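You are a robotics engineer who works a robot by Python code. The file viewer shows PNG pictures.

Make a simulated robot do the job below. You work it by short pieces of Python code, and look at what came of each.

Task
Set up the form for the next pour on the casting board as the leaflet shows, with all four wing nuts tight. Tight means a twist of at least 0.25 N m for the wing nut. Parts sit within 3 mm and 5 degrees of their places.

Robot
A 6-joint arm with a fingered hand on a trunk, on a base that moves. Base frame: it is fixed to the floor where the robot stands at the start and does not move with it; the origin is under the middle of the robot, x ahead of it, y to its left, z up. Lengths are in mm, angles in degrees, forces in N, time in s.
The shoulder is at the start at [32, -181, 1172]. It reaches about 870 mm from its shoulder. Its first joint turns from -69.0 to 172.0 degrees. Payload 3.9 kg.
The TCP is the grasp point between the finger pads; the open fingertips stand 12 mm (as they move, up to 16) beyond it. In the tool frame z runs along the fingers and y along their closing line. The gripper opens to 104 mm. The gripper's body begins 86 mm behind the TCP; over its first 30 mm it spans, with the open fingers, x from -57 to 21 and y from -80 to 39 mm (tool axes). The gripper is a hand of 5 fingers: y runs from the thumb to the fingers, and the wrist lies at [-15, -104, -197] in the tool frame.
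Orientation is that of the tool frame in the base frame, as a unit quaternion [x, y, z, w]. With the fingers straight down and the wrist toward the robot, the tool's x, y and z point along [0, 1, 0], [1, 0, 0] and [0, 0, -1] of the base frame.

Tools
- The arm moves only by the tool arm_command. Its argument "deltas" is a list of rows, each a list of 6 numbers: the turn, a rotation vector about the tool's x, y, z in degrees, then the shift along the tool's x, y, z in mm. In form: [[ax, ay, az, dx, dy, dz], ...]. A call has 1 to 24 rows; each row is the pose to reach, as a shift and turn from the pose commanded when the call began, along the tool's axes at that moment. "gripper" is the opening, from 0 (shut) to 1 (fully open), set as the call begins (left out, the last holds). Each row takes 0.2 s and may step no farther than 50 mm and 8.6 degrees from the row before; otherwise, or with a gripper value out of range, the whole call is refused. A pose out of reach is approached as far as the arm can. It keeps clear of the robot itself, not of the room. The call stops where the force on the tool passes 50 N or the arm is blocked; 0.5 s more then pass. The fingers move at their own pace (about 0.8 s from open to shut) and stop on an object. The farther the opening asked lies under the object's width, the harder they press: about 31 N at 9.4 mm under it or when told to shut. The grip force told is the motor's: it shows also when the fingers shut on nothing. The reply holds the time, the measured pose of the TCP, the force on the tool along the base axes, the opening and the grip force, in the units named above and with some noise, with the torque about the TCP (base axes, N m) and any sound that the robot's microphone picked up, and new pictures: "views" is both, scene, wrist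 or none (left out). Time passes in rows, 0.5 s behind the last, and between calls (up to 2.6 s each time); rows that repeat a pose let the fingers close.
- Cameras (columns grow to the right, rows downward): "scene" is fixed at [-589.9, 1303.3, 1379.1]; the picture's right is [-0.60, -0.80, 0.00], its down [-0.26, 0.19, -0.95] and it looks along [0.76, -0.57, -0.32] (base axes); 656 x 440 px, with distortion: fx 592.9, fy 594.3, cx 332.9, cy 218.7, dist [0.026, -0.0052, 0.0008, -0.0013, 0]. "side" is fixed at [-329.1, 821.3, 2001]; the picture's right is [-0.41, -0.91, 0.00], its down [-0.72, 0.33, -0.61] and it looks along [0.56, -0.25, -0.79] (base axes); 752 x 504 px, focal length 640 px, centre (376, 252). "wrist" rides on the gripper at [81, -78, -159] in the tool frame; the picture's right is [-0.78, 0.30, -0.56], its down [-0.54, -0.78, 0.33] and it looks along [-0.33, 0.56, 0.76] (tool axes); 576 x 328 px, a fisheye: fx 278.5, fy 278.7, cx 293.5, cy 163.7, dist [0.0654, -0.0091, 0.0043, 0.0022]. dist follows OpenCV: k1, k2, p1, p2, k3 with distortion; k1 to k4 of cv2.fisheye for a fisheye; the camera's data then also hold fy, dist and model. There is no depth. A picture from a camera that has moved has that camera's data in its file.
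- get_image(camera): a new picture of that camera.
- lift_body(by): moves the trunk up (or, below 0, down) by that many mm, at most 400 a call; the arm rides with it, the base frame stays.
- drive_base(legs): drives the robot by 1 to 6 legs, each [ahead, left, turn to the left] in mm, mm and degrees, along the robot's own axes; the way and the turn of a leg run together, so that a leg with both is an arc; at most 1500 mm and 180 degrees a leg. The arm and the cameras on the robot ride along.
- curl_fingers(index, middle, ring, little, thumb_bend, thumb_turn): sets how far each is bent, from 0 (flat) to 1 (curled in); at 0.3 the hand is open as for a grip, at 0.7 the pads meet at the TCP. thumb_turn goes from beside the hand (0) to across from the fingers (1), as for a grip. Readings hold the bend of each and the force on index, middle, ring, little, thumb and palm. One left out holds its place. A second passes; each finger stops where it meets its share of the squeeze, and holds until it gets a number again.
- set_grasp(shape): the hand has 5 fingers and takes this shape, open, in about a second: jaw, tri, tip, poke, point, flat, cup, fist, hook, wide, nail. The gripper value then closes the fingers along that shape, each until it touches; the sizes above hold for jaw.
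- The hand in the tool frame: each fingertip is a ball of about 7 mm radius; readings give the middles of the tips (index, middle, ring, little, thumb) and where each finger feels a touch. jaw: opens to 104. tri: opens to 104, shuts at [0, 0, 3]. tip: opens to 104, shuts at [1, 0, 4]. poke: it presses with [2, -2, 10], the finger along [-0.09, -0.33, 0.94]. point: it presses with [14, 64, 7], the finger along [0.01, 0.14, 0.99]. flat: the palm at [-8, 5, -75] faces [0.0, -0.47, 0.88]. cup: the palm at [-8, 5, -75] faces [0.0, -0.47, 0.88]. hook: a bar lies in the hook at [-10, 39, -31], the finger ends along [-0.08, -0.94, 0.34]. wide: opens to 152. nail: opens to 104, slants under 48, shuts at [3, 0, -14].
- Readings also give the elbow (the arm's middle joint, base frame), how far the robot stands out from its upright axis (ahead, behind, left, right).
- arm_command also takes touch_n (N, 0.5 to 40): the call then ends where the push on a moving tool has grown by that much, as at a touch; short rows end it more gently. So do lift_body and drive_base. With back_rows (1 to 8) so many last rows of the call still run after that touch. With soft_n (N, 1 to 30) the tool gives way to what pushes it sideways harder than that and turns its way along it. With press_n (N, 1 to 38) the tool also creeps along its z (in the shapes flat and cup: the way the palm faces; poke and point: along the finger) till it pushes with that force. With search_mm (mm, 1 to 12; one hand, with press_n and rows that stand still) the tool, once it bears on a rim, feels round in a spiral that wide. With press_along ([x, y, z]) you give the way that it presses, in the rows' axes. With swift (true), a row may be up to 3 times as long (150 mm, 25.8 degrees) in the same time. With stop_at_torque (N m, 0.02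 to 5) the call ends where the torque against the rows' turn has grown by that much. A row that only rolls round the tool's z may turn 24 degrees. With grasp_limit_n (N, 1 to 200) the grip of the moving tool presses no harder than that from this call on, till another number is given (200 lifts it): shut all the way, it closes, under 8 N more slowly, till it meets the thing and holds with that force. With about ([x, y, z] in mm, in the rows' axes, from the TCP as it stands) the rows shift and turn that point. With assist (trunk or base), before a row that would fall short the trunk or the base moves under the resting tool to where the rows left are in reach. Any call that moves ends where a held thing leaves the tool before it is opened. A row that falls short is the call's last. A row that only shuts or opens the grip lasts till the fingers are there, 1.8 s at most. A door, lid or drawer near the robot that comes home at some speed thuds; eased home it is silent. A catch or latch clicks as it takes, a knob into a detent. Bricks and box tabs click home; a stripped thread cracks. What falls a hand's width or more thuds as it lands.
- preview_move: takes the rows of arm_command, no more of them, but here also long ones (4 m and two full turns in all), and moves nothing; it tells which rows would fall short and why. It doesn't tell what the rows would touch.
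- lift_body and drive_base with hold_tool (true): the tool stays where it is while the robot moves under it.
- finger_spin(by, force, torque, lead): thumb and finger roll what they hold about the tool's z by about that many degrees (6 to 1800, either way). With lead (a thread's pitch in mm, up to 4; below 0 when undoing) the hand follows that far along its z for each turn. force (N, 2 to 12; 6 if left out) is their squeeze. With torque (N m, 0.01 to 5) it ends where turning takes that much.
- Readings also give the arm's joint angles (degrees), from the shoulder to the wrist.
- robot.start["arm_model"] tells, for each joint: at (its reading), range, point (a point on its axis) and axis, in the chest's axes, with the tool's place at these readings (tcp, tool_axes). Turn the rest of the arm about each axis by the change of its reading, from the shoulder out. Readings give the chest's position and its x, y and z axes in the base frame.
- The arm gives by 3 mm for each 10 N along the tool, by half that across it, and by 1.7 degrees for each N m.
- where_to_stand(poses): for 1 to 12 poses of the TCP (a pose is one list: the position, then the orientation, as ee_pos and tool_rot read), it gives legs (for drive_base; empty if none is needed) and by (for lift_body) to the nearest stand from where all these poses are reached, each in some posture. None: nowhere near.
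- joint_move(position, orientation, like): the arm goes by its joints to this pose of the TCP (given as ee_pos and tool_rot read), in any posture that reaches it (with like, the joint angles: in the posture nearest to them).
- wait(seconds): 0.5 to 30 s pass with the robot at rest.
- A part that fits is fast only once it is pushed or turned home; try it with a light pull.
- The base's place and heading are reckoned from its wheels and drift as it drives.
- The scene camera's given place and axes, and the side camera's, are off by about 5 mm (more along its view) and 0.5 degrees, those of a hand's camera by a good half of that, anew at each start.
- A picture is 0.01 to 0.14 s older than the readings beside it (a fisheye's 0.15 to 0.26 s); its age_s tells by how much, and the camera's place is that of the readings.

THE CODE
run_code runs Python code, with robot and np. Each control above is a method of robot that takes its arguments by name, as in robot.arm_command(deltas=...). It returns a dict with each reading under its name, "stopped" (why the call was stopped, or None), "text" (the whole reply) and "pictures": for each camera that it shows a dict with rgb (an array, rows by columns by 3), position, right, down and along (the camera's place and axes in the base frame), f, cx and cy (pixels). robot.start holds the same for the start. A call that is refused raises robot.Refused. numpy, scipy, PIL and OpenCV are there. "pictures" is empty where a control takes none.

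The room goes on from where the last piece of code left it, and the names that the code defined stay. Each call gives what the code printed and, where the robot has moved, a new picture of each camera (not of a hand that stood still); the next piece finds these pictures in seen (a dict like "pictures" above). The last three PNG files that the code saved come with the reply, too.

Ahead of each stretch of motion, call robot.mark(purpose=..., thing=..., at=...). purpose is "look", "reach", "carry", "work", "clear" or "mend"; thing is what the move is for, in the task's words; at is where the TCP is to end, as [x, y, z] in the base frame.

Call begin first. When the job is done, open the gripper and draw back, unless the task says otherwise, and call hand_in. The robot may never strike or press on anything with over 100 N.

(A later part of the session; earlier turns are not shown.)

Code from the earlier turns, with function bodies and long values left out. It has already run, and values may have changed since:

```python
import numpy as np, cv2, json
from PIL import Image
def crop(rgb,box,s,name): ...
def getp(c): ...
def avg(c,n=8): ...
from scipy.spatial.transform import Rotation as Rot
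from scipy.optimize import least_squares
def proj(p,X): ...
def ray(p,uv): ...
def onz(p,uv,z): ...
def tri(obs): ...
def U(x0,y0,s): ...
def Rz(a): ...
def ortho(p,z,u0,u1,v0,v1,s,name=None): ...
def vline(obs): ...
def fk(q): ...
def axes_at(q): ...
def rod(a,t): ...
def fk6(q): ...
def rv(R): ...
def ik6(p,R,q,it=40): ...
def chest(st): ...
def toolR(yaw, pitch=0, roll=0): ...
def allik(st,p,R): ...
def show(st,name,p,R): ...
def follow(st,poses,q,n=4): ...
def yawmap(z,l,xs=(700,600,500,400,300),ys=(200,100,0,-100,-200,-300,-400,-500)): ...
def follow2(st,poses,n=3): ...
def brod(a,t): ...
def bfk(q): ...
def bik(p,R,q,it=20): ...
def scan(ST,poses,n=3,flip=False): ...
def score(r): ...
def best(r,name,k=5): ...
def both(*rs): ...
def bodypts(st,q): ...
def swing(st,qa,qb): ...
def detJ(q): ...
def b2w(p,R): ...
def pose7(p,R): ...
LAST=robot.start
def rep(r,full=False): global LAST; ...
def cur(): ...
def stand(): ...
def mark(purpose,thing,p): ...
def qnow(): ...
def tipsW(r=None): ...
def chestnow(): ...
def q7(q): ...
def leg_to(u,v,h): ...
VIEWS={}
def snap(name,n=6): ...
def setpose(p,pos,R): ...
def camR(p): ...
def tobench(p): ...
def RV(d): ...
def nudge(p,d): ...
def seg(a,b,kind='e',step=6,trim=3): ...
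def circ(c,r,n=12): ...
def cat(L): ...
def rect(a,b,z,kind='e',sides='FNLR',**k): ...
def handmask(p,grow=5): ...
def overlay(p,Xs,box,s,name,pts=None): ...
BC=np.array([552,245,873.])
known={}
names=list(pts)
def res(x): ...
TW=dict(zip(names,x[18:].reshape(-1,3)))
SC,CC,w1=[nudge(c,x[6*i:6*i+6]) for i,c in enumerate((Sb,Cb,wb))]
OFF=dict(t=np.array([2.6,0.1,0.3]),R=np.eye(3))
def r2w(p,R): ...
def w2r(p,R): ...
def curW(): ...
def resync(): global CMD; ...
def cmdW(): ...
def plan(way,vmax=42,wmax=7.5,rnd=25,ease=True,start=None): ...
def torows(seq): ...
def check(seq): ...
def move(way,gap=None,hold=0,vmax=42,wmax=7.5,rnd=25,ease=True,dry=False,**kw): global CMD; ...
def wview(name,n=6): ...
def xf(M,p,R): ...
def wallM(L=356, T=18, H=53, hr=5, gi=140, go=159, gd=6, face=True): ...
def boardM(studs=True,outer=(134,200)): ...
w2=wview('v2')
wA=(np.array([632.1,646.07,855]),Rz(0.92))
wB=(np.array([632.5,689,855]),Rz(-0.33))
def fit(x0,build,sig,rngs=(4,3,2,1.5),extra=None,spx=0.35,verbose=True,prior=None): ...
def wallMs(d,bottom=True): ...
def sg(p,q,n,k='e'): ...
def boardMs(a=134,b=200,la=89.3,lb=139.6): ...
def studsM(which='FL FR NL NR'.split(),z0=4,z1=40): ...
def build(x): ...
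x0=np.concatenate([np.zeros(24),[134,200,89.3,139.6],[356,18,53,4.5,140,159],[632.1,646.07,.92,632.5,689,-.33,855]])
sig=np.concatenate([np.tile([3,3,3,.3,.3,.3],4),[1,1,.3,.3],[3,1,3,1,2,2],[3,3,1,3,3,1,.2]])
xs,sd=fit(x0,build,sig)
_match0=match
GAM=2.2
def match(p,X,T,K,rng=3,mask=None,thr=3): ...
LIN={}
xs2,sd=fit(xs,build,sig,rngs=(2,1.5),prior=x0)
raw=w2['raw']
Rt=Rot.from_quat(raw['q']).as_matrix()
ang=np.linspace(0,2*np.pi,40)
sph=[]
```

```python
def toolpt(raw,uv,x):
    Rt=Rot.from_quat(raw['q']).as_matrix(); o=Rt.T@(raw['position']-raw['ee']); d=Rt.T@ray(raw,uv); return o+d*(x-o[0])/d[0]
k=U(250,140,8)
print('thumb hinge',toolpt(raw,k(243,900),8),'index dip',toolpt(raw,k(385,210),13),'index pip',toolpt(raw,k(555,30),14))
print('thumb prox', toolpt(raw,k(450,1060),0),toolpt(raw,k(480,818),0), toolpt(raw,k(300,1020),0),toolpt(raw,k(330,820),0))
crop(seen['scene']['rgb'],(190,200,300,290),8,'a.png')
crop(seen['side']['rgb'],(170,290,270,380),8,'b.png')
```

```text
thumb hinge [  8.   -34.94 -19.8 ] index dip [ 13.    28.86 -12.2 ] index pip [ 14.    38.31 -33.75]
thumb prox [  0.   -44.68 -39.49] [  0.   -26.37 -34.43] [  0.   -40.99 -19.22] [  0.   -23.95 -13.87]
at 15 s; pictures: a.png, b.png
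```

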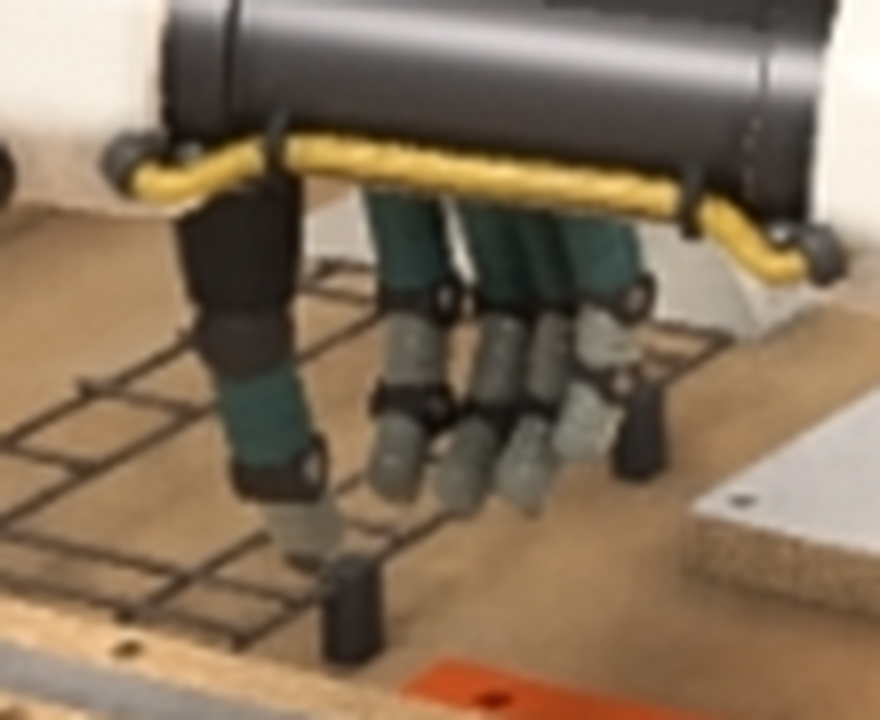

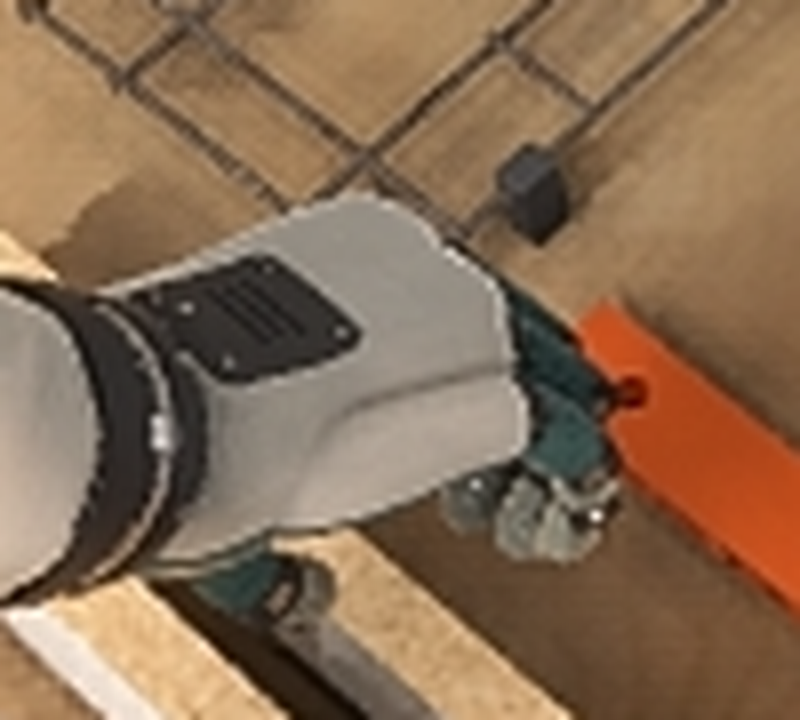

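```python
def checkway(way,**k): return check(plan(way,**k))
for pt in (0,8,12,15):
    print(pt,checkway([([632,646,930],toolR(-89.1,pt)),([632,646,900],toolR(-89.1,pt))]),'|',checkway([([632,646,900],toolR(-89.1,pt)),([632,646,970],toolR(-89.1,pt)),([620,520,1010],toolR(-60,pt)),([651,245,1005],toolR(0,pt))]),'|',checkway([([620,520,1010],toolR(-60,pt)),([651,245,1005],toolR(0,pt)),([651,245,918],toolR(0,pt))]))
```

```text
0 rows 2 sv 57 margin 10 elbow z 1125 vmin 684 dq 6 q [ 44. -12.  39. -43. -97. 110.] | rows 16 sv 56 margin 10 elbow z 1062 vmin 292 dq 14 q [ 25.  52.  71.  49. -65.  -4.] | rows 15 sv 54 margin 11 elbow z 1061 vmin 290 dq 14 q [ 26.  45.  58.  47. -55. -13.]
8 rows 3 sv 74 margin 9 elbow z 1099 vmin 685 dq 6 q [ 37. -13.  49. -48. -93. 112.] | rows 16 sv 49 margin 9 elbow z 1051 vmin 263 dq 17 q [ 28.  53.  65.  59. -65.  -8.] | rows 15 sv 40 margin 11 elbow z 1052 vmin 259 dq 17 q [ 31.  46.  50.  57. -57. -19.]
12 rows 4 sv 76 margin 9 elbow z 1089 vmin 686 dq 6 q [ 35. -14.  53. -50. -91. 113.] | rows 16 sv 45 margin 8 elbow z 1046 vmin 248 dq 19 q [ 30.  53.  61.  63. -66. -10.] | rows 15 sv 31 margin 11 elbow z 1046 vmin 242 dq 19 q [ 35.  46.  43.  62. -58. -24.]
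15 rows 4 sv 77 margin 8 elbow z 1082 vmin 686 dq 6 q [ 32. -14.  56. -52. -89. 115.] | rows 16 sv 42 margin 8 elbow z 1042 vmin 236 dq 20 q [ 32.  53.  57.  66. -67. -12.] | rows 16 sv 21 margin 11 elbow z 1043 vmin 227 dq 19 q [ 39.  46.  36.  64. -59. -28.]
at 15 s; pictures: none, as the robot has not moved
```

```python
SC,CC,w1f,w2f=[nudge(c,xs2[6*i:6*i+6]) for i,c in enumerate((SC,CC,w1,w2))]
VIEWS['v1']=w1f;VIEWS['v2']=w2f
WD=xs2[28:34].copy(); BD=xs2[24:28].copy()
wA=(np.array([632.1,646.36,855]),Rz(0.9)); wB=(np.array([632.7,689.37,855]),Rz(-0.1))
OFF['t']=np.array([5.8,2.5,1.5])
PT=10
r=move([([634,646.4,925],toolR(-89.1,PT)),([634,646.4,899.5],toolR(-89.1,PT))],vmax=16,wmax=4,rnd=8,touch_n=5)
print(r['fingertips'])
if r['stopped'] is None:
    r=rep(robot.arm_command(deltas=[[0]*6],gripper=0,grasp_limit_n=22),True)
```

```text
rows 6 sv 74 margin 9 elbow z 1092 vmin 684 dq 3 q [ 36. -14.  52. -49. -92. 112.]
t 18.2 stop None | tcp [628.3 644.4 898.9] yaw -89.1 z [0.172, 0.004, -0.985] F [0.1 0.2 1. ] M [0.03 0.03 0.  ] gap 29.6 gf 0.1 ff [0.0, 0.0, 0.0, 0.1, 0.7, 0.0]
   > touch: [-, -, -, -, [-0.6, -35.4, -6.0]]
   > joints allow a turn about the tool's z of: [50.0, 0.0]
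[[4.8, 22.3, 3.8], [-10.7, 22.1, 4.3], [-27.5, 22.6, -0.3], [-41.5, 25.3, -12.2], [0.6, -22.7, 2.6]]
t 19.7 stop None | tcp [629.3 644.1 898.1] yaw -88.9 z [0.172, 0.003, -0.985] F [-0.3 -0.1  0.1] M [0.02 0.02 0.08] gap 12.6 gf 21.4 ff [11.5, 4.3, 3.0, 1.2, 20.0, 0.0]
t: 19.7
ee_pos: [299.6, 849.2, 898.1]
tool_rot: [0.971, 0.224, 0.084, -0.019]
wrist_force: [-0.2, -0.2, 0.1]
mean force: [0.04, -0.2, 0.14]
moment: [0.01, 0.03, 0.08]
finger_gap: 12.6
grasp_force: 21.4
shape: jaw
bend: [0.65, 0.66, 0.66, 0.69, 0.64, 1.0]
finger forces: [11.5, 4.3, 3.0, 1.2, 20.0, 0.0]
fingertips: [[6.6, 13.7, 4.0], [-11.6, 13.5, 2.3], [-26.1, 11.5, -0.6], [-43.3, 11.0, -12.3], [1.7, -15.2, 3.4]]
touch: [[5.9, 9.4, 4.4], [-10.6, 8.0, 2.6], [-26.4, 6.9, -0.2], [-41.7, 6.5, -11.7], [1.2, -10.0, 3.5]]
joint angles: [35.2, -13.6, 0.0, 52.7, -49.2, -92.5, 111.6]
elbow: [-34.5, 738.3, 1088.1]
joints allow a turn about the tool's z of: [50.0, 0.0]
trunk travel left (down, up): [-439.0, 18.0]
robot x, y, heading: [-278.6, 693.3, 36.5]
stands out: [573.0, 308.0, 296.0, 296.0]
chest position: [-297.7, 671.3, 1336.0]
chest axes: [[0.804, 0.5946, -0.0028], [-0.5946, 0.804, 0.0014], [0.003, 0.0006, 1.0]]
at 20 s; pictures: scene, wrist, side
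```

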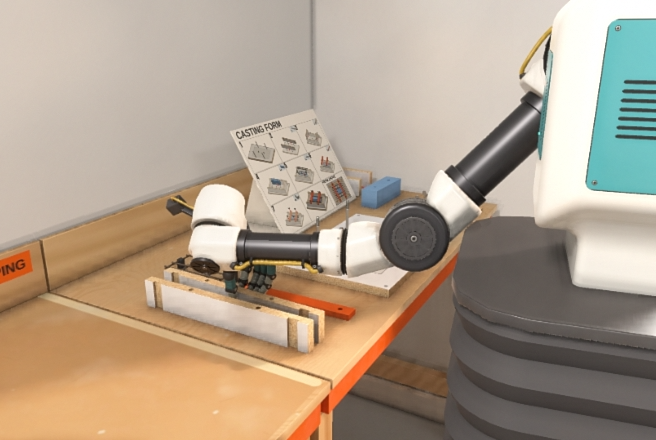

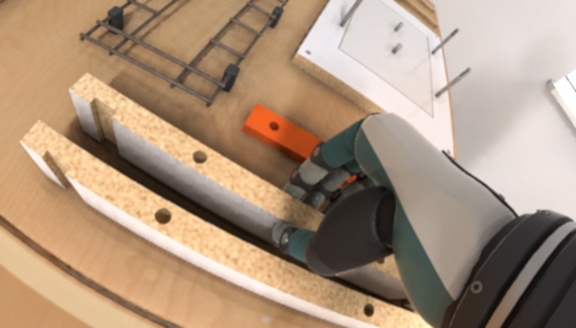

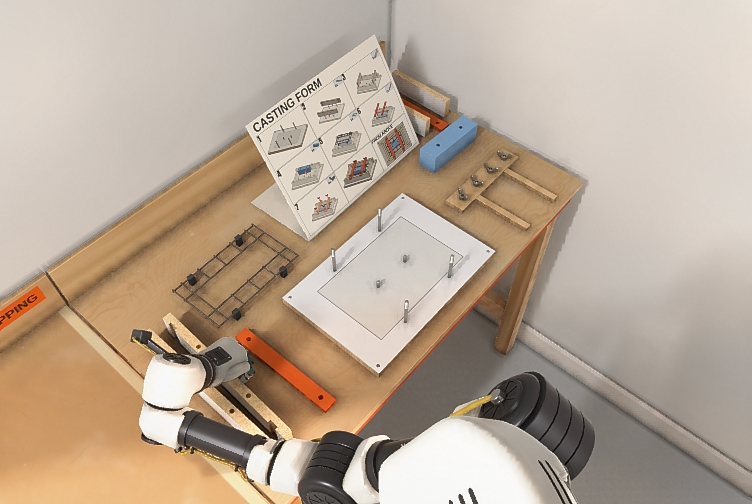

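```python
w3=wview('v3')
mark('carry','far long wall',[651,245,918])
p,R=cmdW()
r=move([(p+[0,0,40],R),(p+[-4,-25,105],R)],vmax=25,rnd=15)
w4=wview('v4'); print(r['fingertips'])
crop(w4['rgb'],(0,0,576,328),2.2,'a.png')
```

```text
rows 6 sv 80 margin 9 elbow z 1093 vmin 682 dq 4 q [  37.  -13.   69.  -50. -105.   98.]
t 21.4 stop None | tcp [ 622.5  617.6 1003.6] yaw -89.0 z [0.17, 0.003, -0.985] F [-0.1  0.4 -3.4] M [ 0.02 -0.01 -0.02] gap 12.4 gf 22.0 ff [12.9, 4.1, 1.9, 1.2, 20.1, 0.1]
   > touch: [[6.5, 10.0, 4.2], [-10.7, 7.8, 2.4], [-27.2, 6.3, 0.4], [-42.6, 5.2, -12.0], [0.6, -9.8, 2.6]]
   > joints allow a turn about the tool's z of: [20.0, -10.0]
[[5.8, 13.7, 4.7], [-11.8, 13.2, 3.4], [-28.4, 11.6, -0.2], [-43.0, 10.4, -12.0], [1.7, -15.2, 3.4]]
at 21 s; pictures: scene, wrist, side, a.png
```

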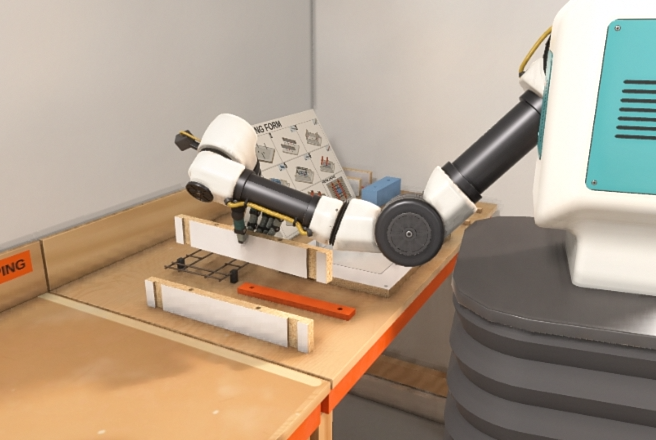

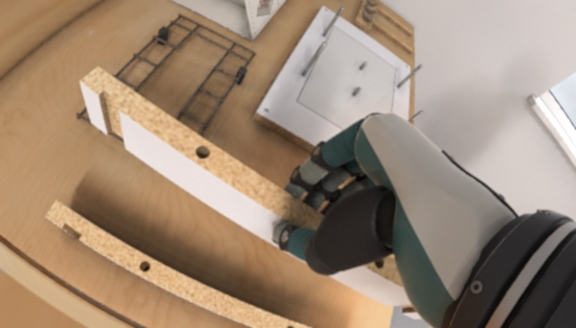

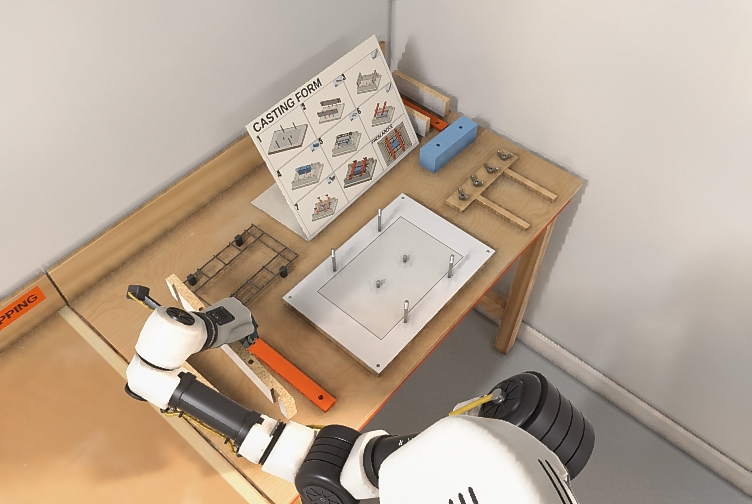

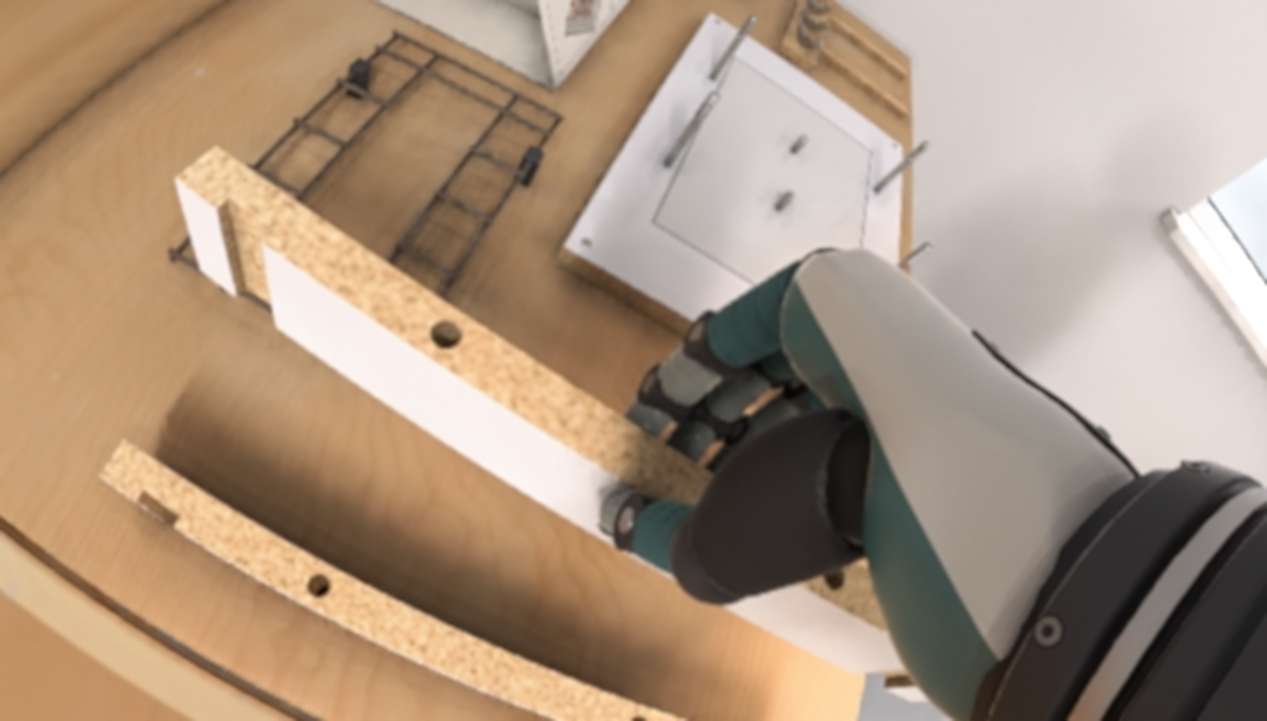

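```python
def armmask(c,extra=6):
    H,W_=c['rgb'].shape[:2]; m=np.zeros((H,W_),np.uint8); Rc,pc=chestnow(); tp,tR,pts_,ax,wc=fk6(qnow()); f=lambda x:r2w(Rc@x+pc,np.eye(3))[0]
    p,R=curW(); T=lambda x:p+R@np.array(x,float)
    caps=[(f(pts_[1]),f(pts_[2]),55),(f(pts_[2]),f(pts_[3]),62),(f(pts_[3]),f(wc),42),(f(wc),f(pts_[4]),50),(f(pts_[4]),T([-15,-60,-140]),48),(T([-15,-60,-140]),T([-15,10,-65]),42),(T([0,-40,-100]),T(LAST['fingertips'][4]),15),(T([81,-78,-159]),T([0,-70,-150]),20)]
    caps+=[(T([t[0],35,-50]),T(t),13) for t in LAST['fingertips'][:4]]
    caps+=[(f(np.array([0,0,-600.])),f(np.array([0,0,400.])),190)]
    for a,b,r_ in caps:
        for s in np.linspace(0,1,12):
            x=a+(b-a)*s; d=(x-c['position'])@c['along']
            if d>100:
                u=proj(c,x)[0]
                if np.abs(u).max()<5000: cv2.circle(m,(int(u[0]),int(u[1])),int(c['f']*(r_+extra)/d),1,-1)
    return m
def fixedviews(n=6):
    s=dict(SC); s['rgb']=avg('side',n)['rgb']; s['mask']=armmask(s); c=dict(CC); c['rgb']=avg('scene',n)['rgb']; c['mask']=armmask(c); return s,c
def boxvis(c,p,R,half,off=(0,0,0),n=(30,4,6),skip=()):
    # visible edges of a box (local coords), as model tuple
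    o=R.T@(c['position']-p)-np.array(off); S=[]
    for ax_ in range(3):
        i,j=[k for k in range(3) if k!=ax_]
        for si in(1,-1):
            for sj in(1,-1):
                vi=o[i]*si>half[i]; vj=o[j]*sj>half[j]
                if not(vi or vj) or (ax_,si,sj) in skip: continue
                a=np.zeros(3);a[i]=si*half[i];a[j]=sj*half[j];b=a.copy();a[ax_]=-half[ax_];b[ax_]=half[ax_]
                S.append(sg(a+off,b+off,n[ax_]))
    return S
def wallV(c,p,R,d=None):
    L,T,H,hr,gi,go=WD if d is None else d; o=R.T@(c['position']-p)
    S=boxvis(c,p,R,(L/2,T/2,H/2),(0,0,H/2))+[circ((75,0,H),hr),circ((-75,0,H),hr)]
    if o[1]>T/2: S+=[sg((s*g,T/2,0),(s*g,T/2,H),6) for s in(1,-1) for g in(gi,go)]
    return cat(S)
def mvpose(p,R,d,piv=(0,0,0)):
    piv=np.array(piv,float); R2=RV(d[3:6])@R; return p+R@piv+d[:3]-R2@piv,R2
def eul(R): return Rot.from_matrix(R).as_euler('ZYX',degrees=True)
s4,c4=fixedviews()
p,R=curW(); g0=(np.array([p[0]-1,p[1],p[2]-44.5]),Rz(-3))
mods=[wallV(c,*g0) for c in(w4,s4,c4)]; bd=boardMs(*BD); wBm=xf(wallMs(WD,False),*wB)
def build(x):
    c=nudge(w4,x[:6]); g=mvpose(*g0,x[6:12],(0,0,44))
    return [(c,bd),(c,wBm)]+[(cc_,xf(m,*g)) for cc_,m in zip((c,s4,c4),mods)]
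x,sd=fit(np.zeros(12),build,[3,3,3,.4,.4,.4,5,5,5,8,3,4],rngs=(8,6,4,3,2,1.5)); print(x,sd)
g=mvpose(*g0,x[6:12],(0,0,44)); print(g[0],eul(g[1])); w4f=nudge(w4,x[:6]); VIEWS['v4']=w4f
overlay(w4f,[(xf(mods[0],*g)[0],(255,0,0)),(bd[0],(0,0,255)),(wBm[0],(0,0,255))],(30,0,450,328),3,'a.png')
overlay(c4,[(xf(mods[2],*g)[0],(255,0,0))],(160,190,350,300),6,'b.png')
```

```text
n,med px [(143, 0.11), (69, 0.29), (89, 0.13), (27, 0.18), (118, 0.18)]
[ 0.66 -0.11  0.72 -0.09  0.05  0.18 -0.98  0.67 -1.55  1.02  0.4  -2.16] [0.3  0.14 0.18 0.04 0.04 0.04 0.13 0.12 0.11 0.11 0.05 0.03]
[626.03 621.57 959.05] [-5.16  0.47  0.99]
at 21 s; pictures: a.png, b.png
```

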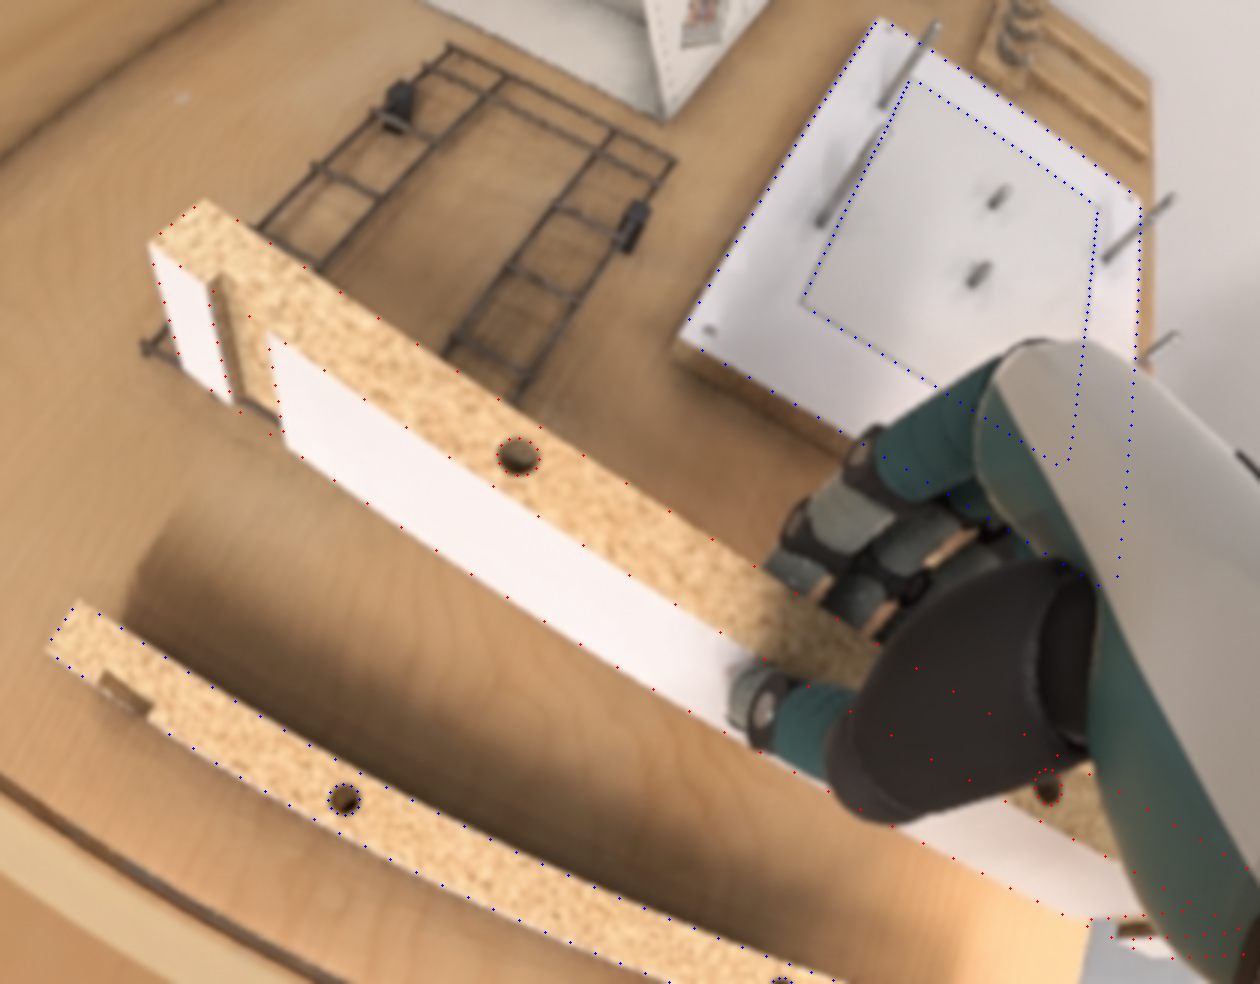

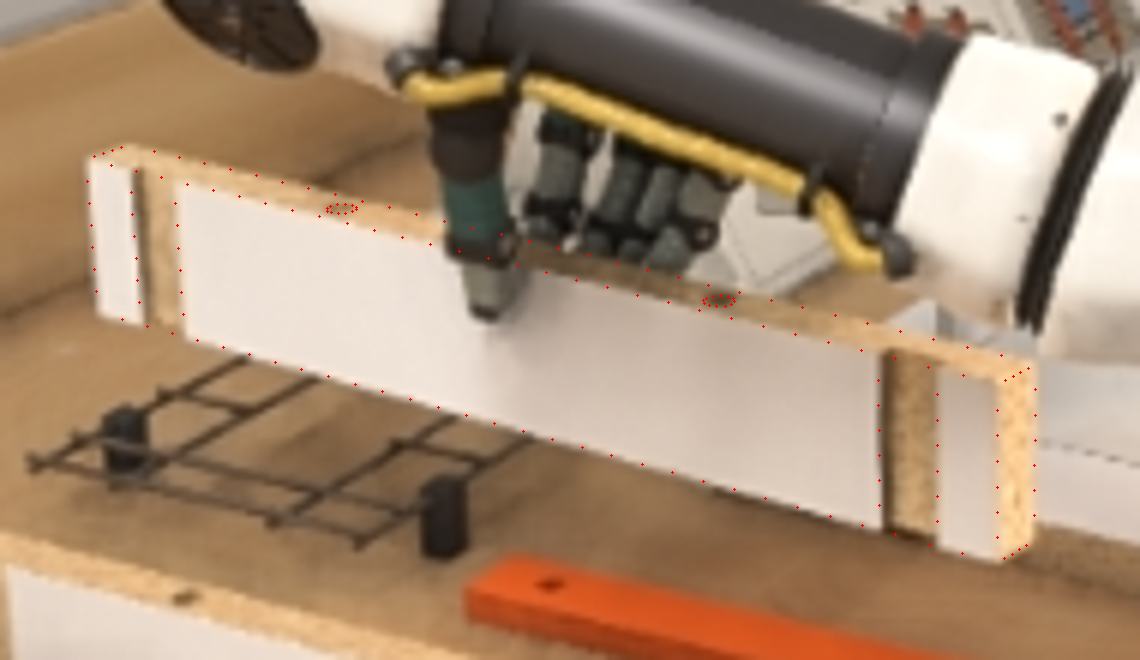

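```python
def grasp_from(g):
    p,R=cmdW(); return R.T@(g[0]-p),R.T@g[1]
def tool_for(G,p,R):
    Rt=R@G[1].T; return np.array(p,float)-Rt@G[0],Rt
def part_at(G):
    p,R=cmdW(); return p+R@G[0],R@G[1]
G=grasp_from(g); print(G[0],eul(G[1]))
way=[tool_for(G,[628,520,968],Rz(28)),tool_for(G,[648,290,968],Rz(84)),tool_for(G,[651,245,958],Rz(90))]
move(way,dry=True,vmax=32,wmax=6,rnd=40)
r=move(way,vmax=32,wmax=6,rnd=40,hold=1)
w5=wview('v5'); crop(w5['rgb'],(0,0,576,328),2.2,'a.png')
```

```text
[-11.79  -0.24  44.07] [  6.16 -10.41 179.92]
rows 18 sv 44 margin 11 elbow z 1048 vmin 242 dq 15 q [ 30.  54.  60.  67. -67. -18.]
every row is in reach
fingertips at the last pose, as now bent (base frame): [[490.0, 506.0, 1000.0], [498.0, 490.0, 998.0], [505.0, 476.0, 998.0], [512.0, 460.0, 1007.0], [467.0, 487.0, 999.0]]
rows 19 sv 44 margin 11 elbow z 1048 vmin 242 dq 15 q [ 30.  54.  60.  67. -67. -18.]
t 26.0 stop None | tcp [ 644.6  246.2 1002.5] yaw 6.1 z [-0.003, 0.182, -0.983] F [-1.2  0.3 -2.1] M [ 0.01  0.02 -0.01] gap 11.4 gf 21.4 ff [11.4, 5.0, 2.7, 1.2, 20.2, 0.0]
   > touch: [[6.0, 9.7, 4.7], [-10.3, 7.6, 3.1], [-28.0, 7.5, -0.3], [-41.4, 4.7, -12.8], [-0.4, -9.5, 2.7]]
   > joints allow a turn about the tool's z of: [110.0, -20.0]
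at 26 s; pictures: scene, wrist, side, a.png
```

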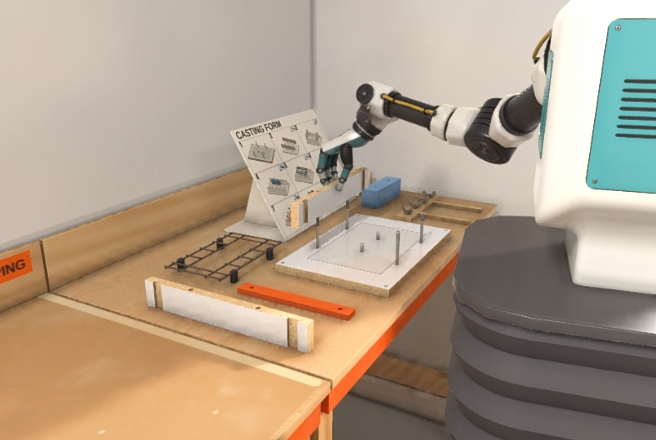

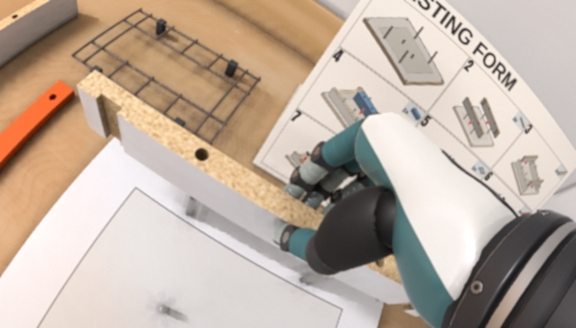

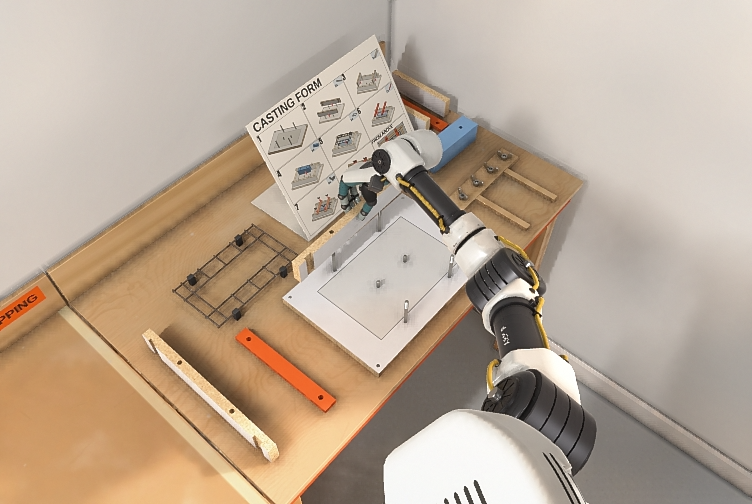

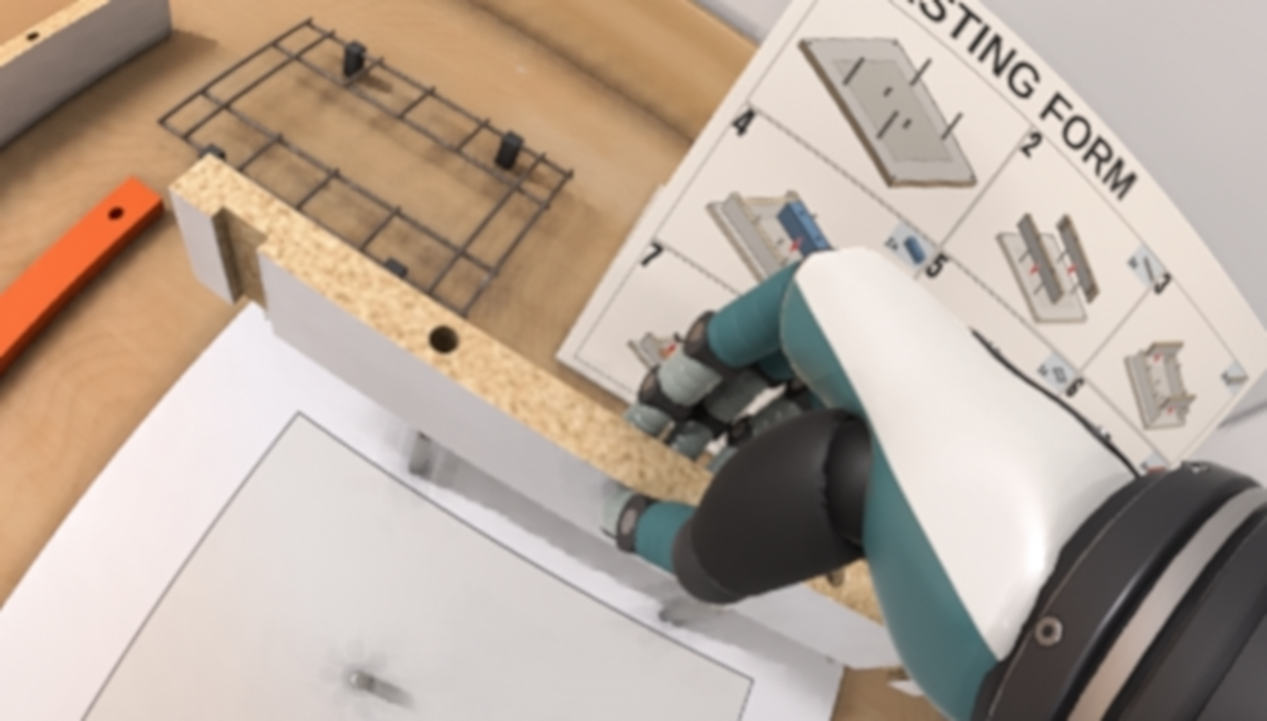

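```python
def hidden(c,X,boxes,grow=1.5):
    h=np.zeros(len(X),bool)
    for p,R,half,off in boxes:
        o=R.T@(c['position']-p)-np.array(off); D=(X-p)@R-np.array(off)-o; hf=np.array(half)+grow
        with np.errstate(divide='ignore',invalid='ignore'):
            t1=(-hf-o)/D;t2=(hf-o)/D
        tn=np.minimum(t1,t2).max(1);tf=np.maximum(t1,t2).min(1); h|=(tn<tf)&(tn<1)&(tf>0)
    return h
def cull(c,M,boxes,grow=1.5):
    k=~hidden(c,M[0],boxes,grow); return tuple(m[k] for m in M)
def wallbox(g): return (g[0],g[1],(WD[0]/2,WD[1]/2,WD[2]/2),(0,0,WD[2]/2))
def barM(c,p,R,d=(240,30,10.7,4.6)):
    L,Wd,H,hr=d; return cat(boxvis(c,p,R,(L/2,Wd/2,H/2),(0,0,H/2),n=(24,5,1),skip=[(2,a,b) for a in(1,-1) for b in(1,-1)])+[circ((99,0,H),hr),circ((-99,0,H),hr)])
STATIC={}   # name -> (modelfn, pose, boxfn)
def statics(c,held=[]):
    boxes={k:v[2](v[1]) for k,v in STATIC.items() if v[2]}
    out=[cull(c,boardMs(*BD),list(boxes.values())+held,3)]
    for k,(fn,g,bx) in STATIC.items():
        out.append(cull(c,xf(fn(c,*g),*g),[b for kk,b in boxes.items() if kk!=k]+held,1.0))
    return cat(out)
def measure(name,fn,bx,g0,piv=(0,0,0),sig=(4,4,4,2,2,2),rngs=(6,4,3,2,1.5),box=None,fixed=True,csig=(4,4,3,.4,.4,.4),w=None,sbox=None):
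    w=w or wview(name); cams=[w]+(list(fixedviews()) if fixed else [])
    boxes=[v[2](v[1]) for v in STATIC.values() if v[2]]
    st=statics(w,[bx(g0)] if bx else [])
    xc,sd=fit(np.zeros(6),lambda x:[(nudge(w,x),st)],csig,rngs=(8,5,3,2,1.5),verbose=False)
    # the held part rides with the camera
    wc_=nudge(w,xc); D=camR(wc_)@camR(w).T
    if fn is None:
        VIEWS[name]=wc_; print('cam',xc,'sd',sd); overlay(wc_,[(st[0],(0,0,255))],box or (0,0,576,328),2.2,'a.png'); return wc_,None
    mods=[]
    for c in cams:
        m=fn(c,*g0); k=~hidden(c,xf(m,*g0)[0],boxes,0.5); mods.append(tuple(a[k] for a in m))
    def build(x):
        c=nudge(w,x[:6]); g=mvpose(*g0,x[6:12],piv)
        return [(c,st)]+[(cc_,xf(m,*g)) for cc_,m in zip([c]+cams[1:],mods)]
    x,sd=fit(np.concatenate([xc,np.zeros(6)]),build,list(csig)+list(sig),rngs=rngs,prior=np.zeros(12))
    g=mvpose(*g0,x[6:12],piv); wf=nudge(w,x[:6]); VIEWS[name]=wf
    print('cam',x[:6],'part',g[0],'ypr',eul(g[1]),'sd',sd[6:])
    box=box or (40,20,460,328); overlay(wf,[(xf(mods[0],*g)[0],(255,0,0)),(st[0],(0,0,255))],box,1260/(box[2]-box[0]),'a.png')
    if fixed:
        ims=[]
        for c,m in zip(cams[1:],mods[1:]):
            u=proj(c,g[0]+g[1]@np.array(piv,float))[0].astype(int); b=(u[0]-75,u[1]-60,u[0]+75,u[1]+60) if sbox is None else (u[0]-sbox,u[1]-sbox,u[0]+sbox,u[1]+sbox)
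            overlay(c,[(xf(m,*g)[0],(255,0,0))],b,675/(b[2]-b[0]),'t.png'); ims.append(np.array(Image.open('t.png')))
        import os; os.remove('t.png'); Image.fromarray(np.hstack(ims)).save('b.png')
    return wf,g
STATIC['wB']=(wallV,wB,wallbox)
wf,g=measure('v5',wallV,wallbox,part_at(G),piv=(0,0,44),w=w5)
print([ (g[0]+g[1]@np.array([s*75,0,0])).round(2) for s in(1,-1)])
```

```text
n,med px [(99, 0.11), (84, 0.1), (0, None), (117, 0.2)]
cam [-3.31  3.22 -0.64  0.09  0.38 -0.05] part [649.49 247.84 958.21] ypr [91.09  0.11 -0.28] sd [0.21 0.19 0.16 0.06 0.14 0.03]
[array([648.06, 322.82, 958.06]), array([650.92, 172.85, 958.35])]
at 26 s; pictures: a.png, b.png
```

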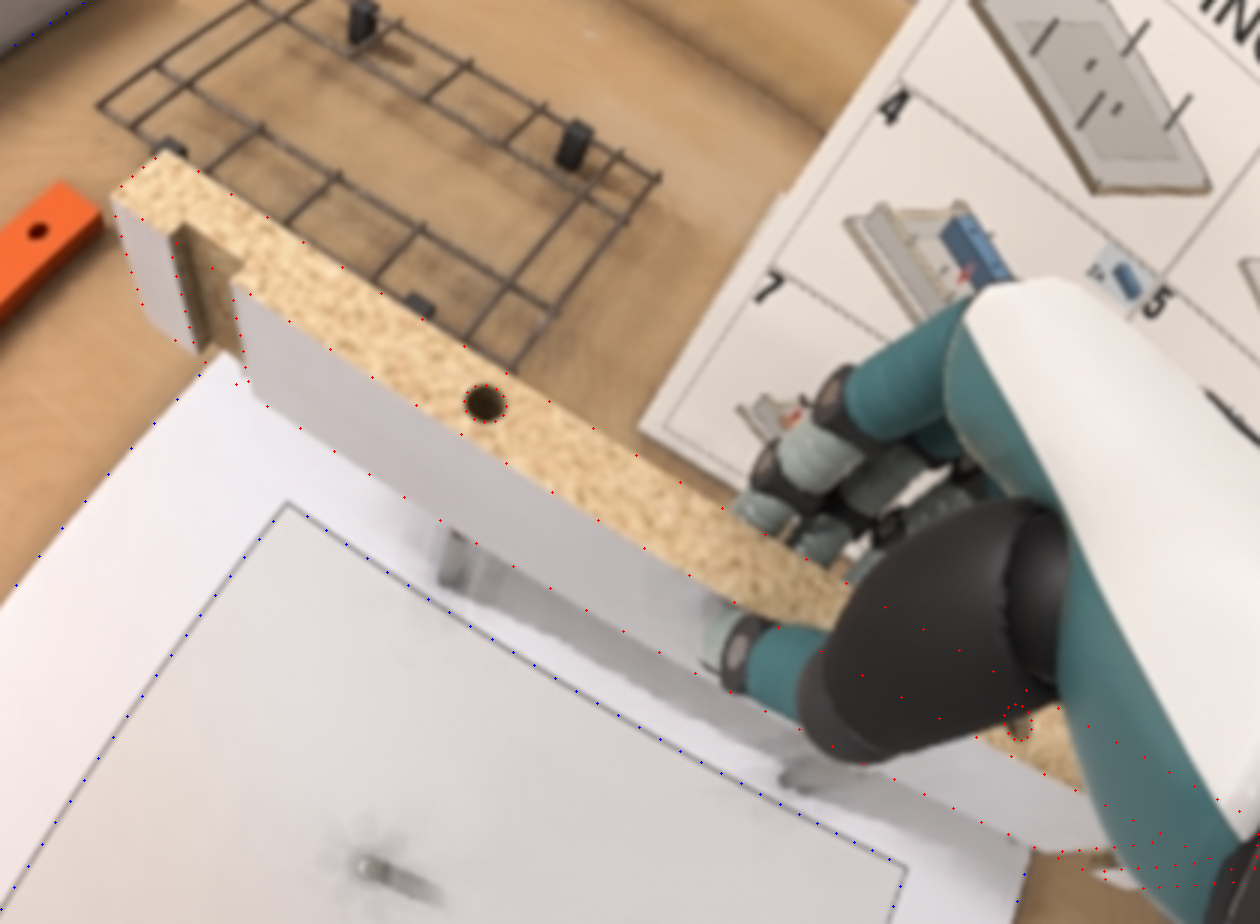

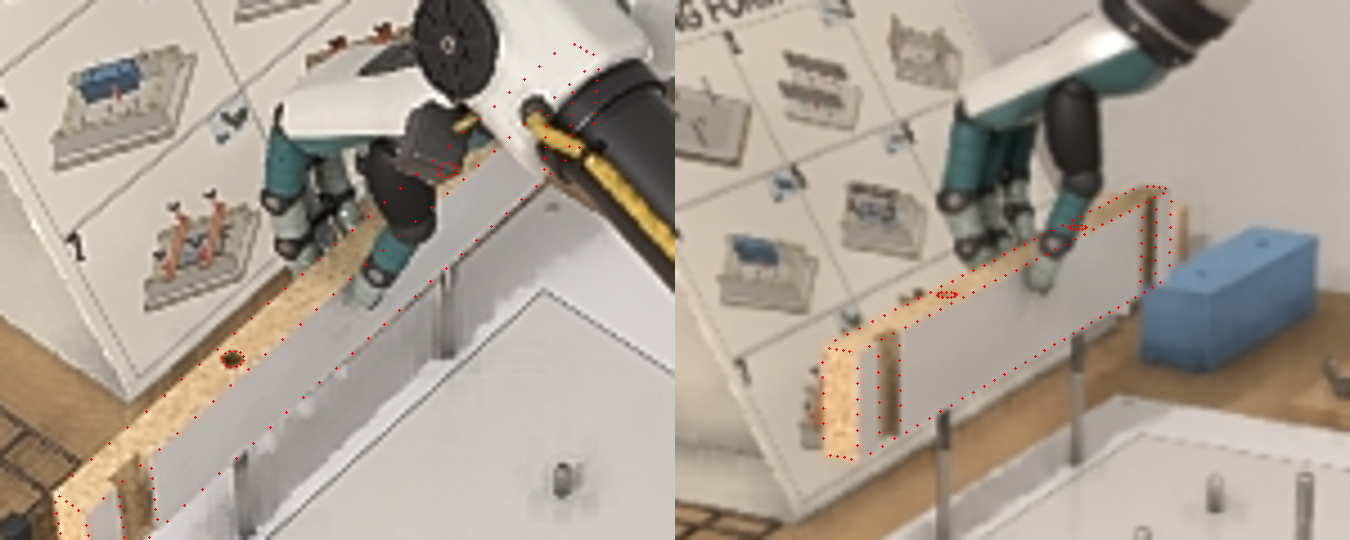

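```python
import inspect
def armmask(c,extra=5):
    H,W_=c['rgb'].shape[:2]; m=np.zeros((H,W_),np.uint8); Rc,pc=chestnow(); tp,tR,pts_,ax,wc=fk6(qnow()); f=lambda x:r2w(Rc@x+pc,np.eye(3))[0]
    p,R=curW(); T=lambda x:p+R@np.array(x,float)
    caps=[(f(pts_[1]),f(pts_[2]),50),(f(pts_[2]),f(pts_[3]),58),(f(pts_[3]),f(wc),38),(f(wc),f(pts_[4]),48),(f(pts_[4]),T([-15,-60,-140]),45),(T([-15,-60,-140]),T([-15,10,-65]),40),(T([0,-40,-100]),T(LAST['fingertips'][4]),14),(T([81,-78,-159]),T([0,-70,-150]),18)]
    caps+=[(T([t[0],35,-50]),T(t),12) for t in LAST['fingertips'][:4]]
    caps+=[(f(np.array([0,0,-600.])),f(np.array([0,0,-250.])),200),(f(np.array([0,0,-250.])),f(np.array([0,0,0.])),130),(f(np.array([20,0,270.])),f(np.array([20,0,280.])),90)]
    for a,b,r_ in caps:
        for s in np.linspace(0,1,12):
            x=a+(b-a)*s; d=(x-c['position'])@c['along']
            if d>100:
                u=proj(c,x)[0]
                if np.abs(u).max()<5000: cv2.circle(m,(int(u[0]),int(u[1])),int(c['f']*(r_+extra)/d),1,-1)
    return m
def cylM(c,b,r_,z0,z1,n=8):
    d=b[:2]-c['position'][:2]; nn=np.array([-d[1],d[0],0])/np.linalg.norm(d)
    return cat([sg(b+s*r_*nn+[0,0,z0],b+s*r_*nn+[0,0,z1],n) for s in(1,-1)])
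sk=['FL','FR','NL','NR']
def build(x):
    out=[]
    for c,ks,z1 in [(SC,sk,50),(CC,sk,50),(VIEWS['v1'],sk[:2],50),(VIEWS['v2'],['FL','NR'],50),(VIEWS['v4'],['FL','FR','NR'],50),(VIEWS['v5'],['FL'],22)]:
        out.append((c,cat([cylM(c,known['base'+k]+[x[2*sk.index(k)],x[2*sk.index(k)+1],0],x[8],4,z1) for k in ks])))
    return out
x,sd=fit([0]*8+[4],build,[1]*9,rngs=(1.5,1.2,1)); print(x,sd)
wf,g=measure('v5',wallV,wallbox,g,piv=(0,0,44),w=w5,rngs=(3,2,1.5))
print([ (g[0]+g[1]@np.array([s*75,0,0])).round(2) for s in(1,-1)])
overlay(wf,[(circ(known['baseFL'],4)[0],(255,0,0)),(circ(known['baseFR'],4)[0],(255,0,0)),(circ(known['pinLb'],4)[0],(255,0,0))],(140,180,340,328),6,'a.png')
```

```text
n,med px [(64, 0.11), (62, 0.1), (32, 0.13), (32, 0.15), (47, 0.08), (15, 0.11)]
[ 0.38  0.27  0.38  0.01 -0.4   0.25 -0.3   0.01  3.76] [0.09 0.12 0.14 0.35 0.38 0.68 0.12 0.25 0.05]
n,med px [(97, 0.13), (82, 0.1), (95, 0.13), (122, 0.19)]
cam [-3.59  3.52 -0.64  0.12  0.43 -0.06] part [649.45 248.13 958.16] ypr [91.07  0.14 -0.31] sd [0.15 0.14 0.16 0.06 0.12 0.03]
[array([648.05, 323.11, 957.97]), array([650.85, 173.14, 958.35])]
at 26 s; pictures: b.png, a.png
```

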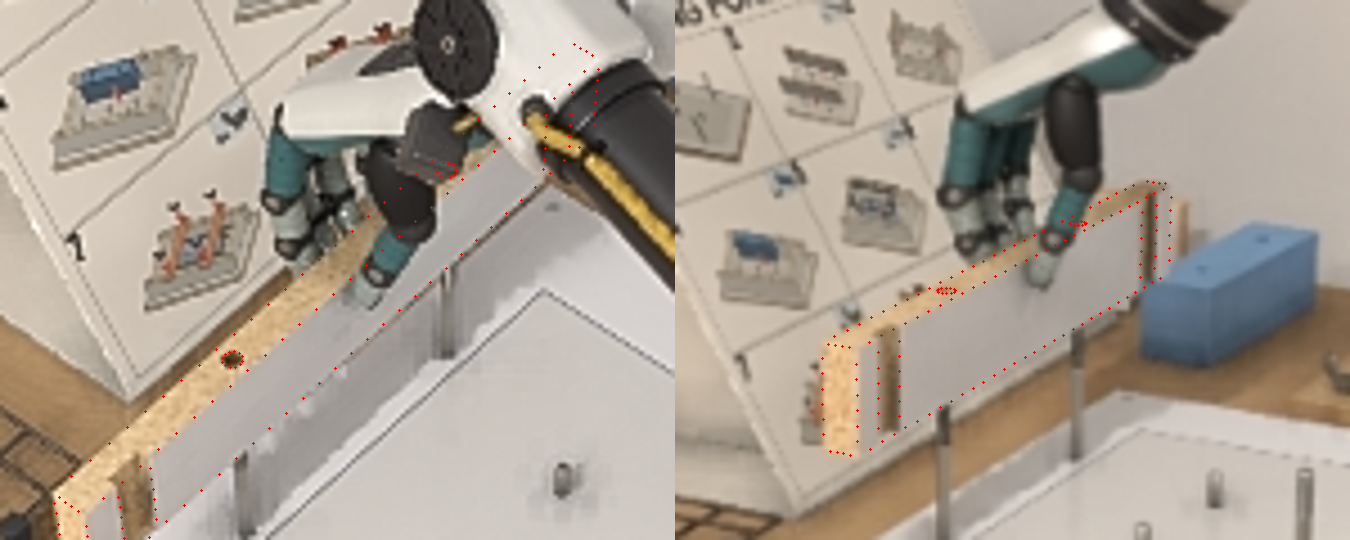

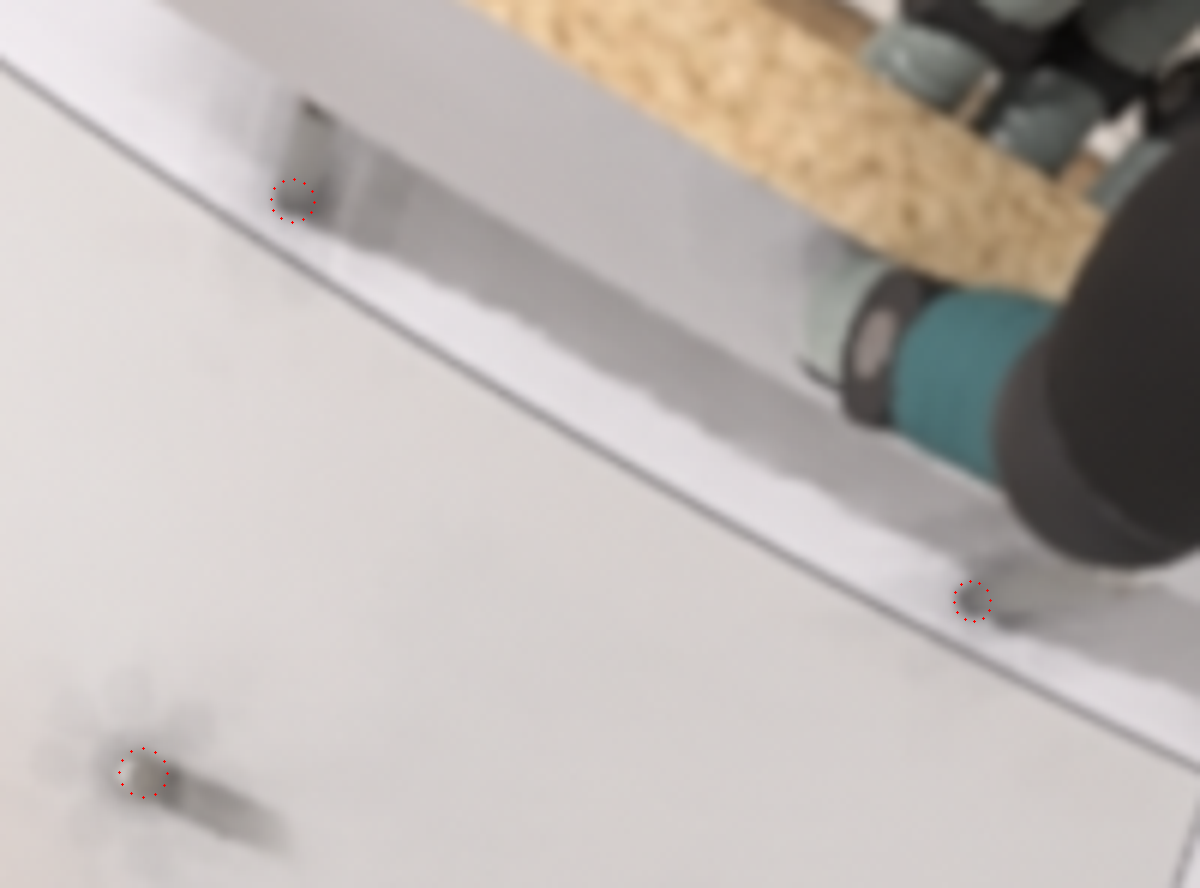

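```python
for k in sk: known['base'+k][0]=552+(99.4 if k[0]=='F' else -99.4)
G=grasp_from(g)
r=move([tool_for(G,[651.4,245,952],Rz(90))],vmax=5,hold=1)
wf,g=measure('v6',wallV,wallbox,part_at(G),piv=(0,0,44),rngs=(4,3,2,1.5))
print([ (g[0]+g[1]@np.array([s*75,0,0])).round(2) for s in(1,-1)])
```

```text
rows 3 sv 44 margin 48 elbow z 1178 vmin 240 dq 2 q [ 30.  53.  59.  65. -66. -17.]
t 26.8 stop None | tcp [647.  242.1 996.5] yaw 4.7 z [0.001, 0.183, -0.983] F [ 0.8 -0.4 -1.9] M [ 0.04  0.01 -0.01] gap 11.0 gf 21.6 ff [11.1, 5.1, 2.5, 1.5, 20.0, 0.1]
   > touch: [[5.4, 9.5, 3.8], [-10.3, 8.2, 3.6], [-26.6, 7.0, -0.1], [-43.2, 6.2, -11.4], [-0.1, -10.0, 3.2]]
   > joints allow a turn about the tool's z of: [100.0, -20.0]
n,med px [(93, 0.16), (88, 0.24), (93, 0.17), (123, 0.31)]
cam [-2.17  1.39  2.46  0.   -0.19 -0.66] part [650.51 246.09 951.92] ypr [90.71 -0.58  0.29] sd [0.17 0.14 0.18 0.06 0.14 0.04]
[array([649.59, 321.08, 952.68]), array([651.43, 171.09, 951.16])]
at 27 s; pictures: scene, wrist, side, a.png, b.png
```

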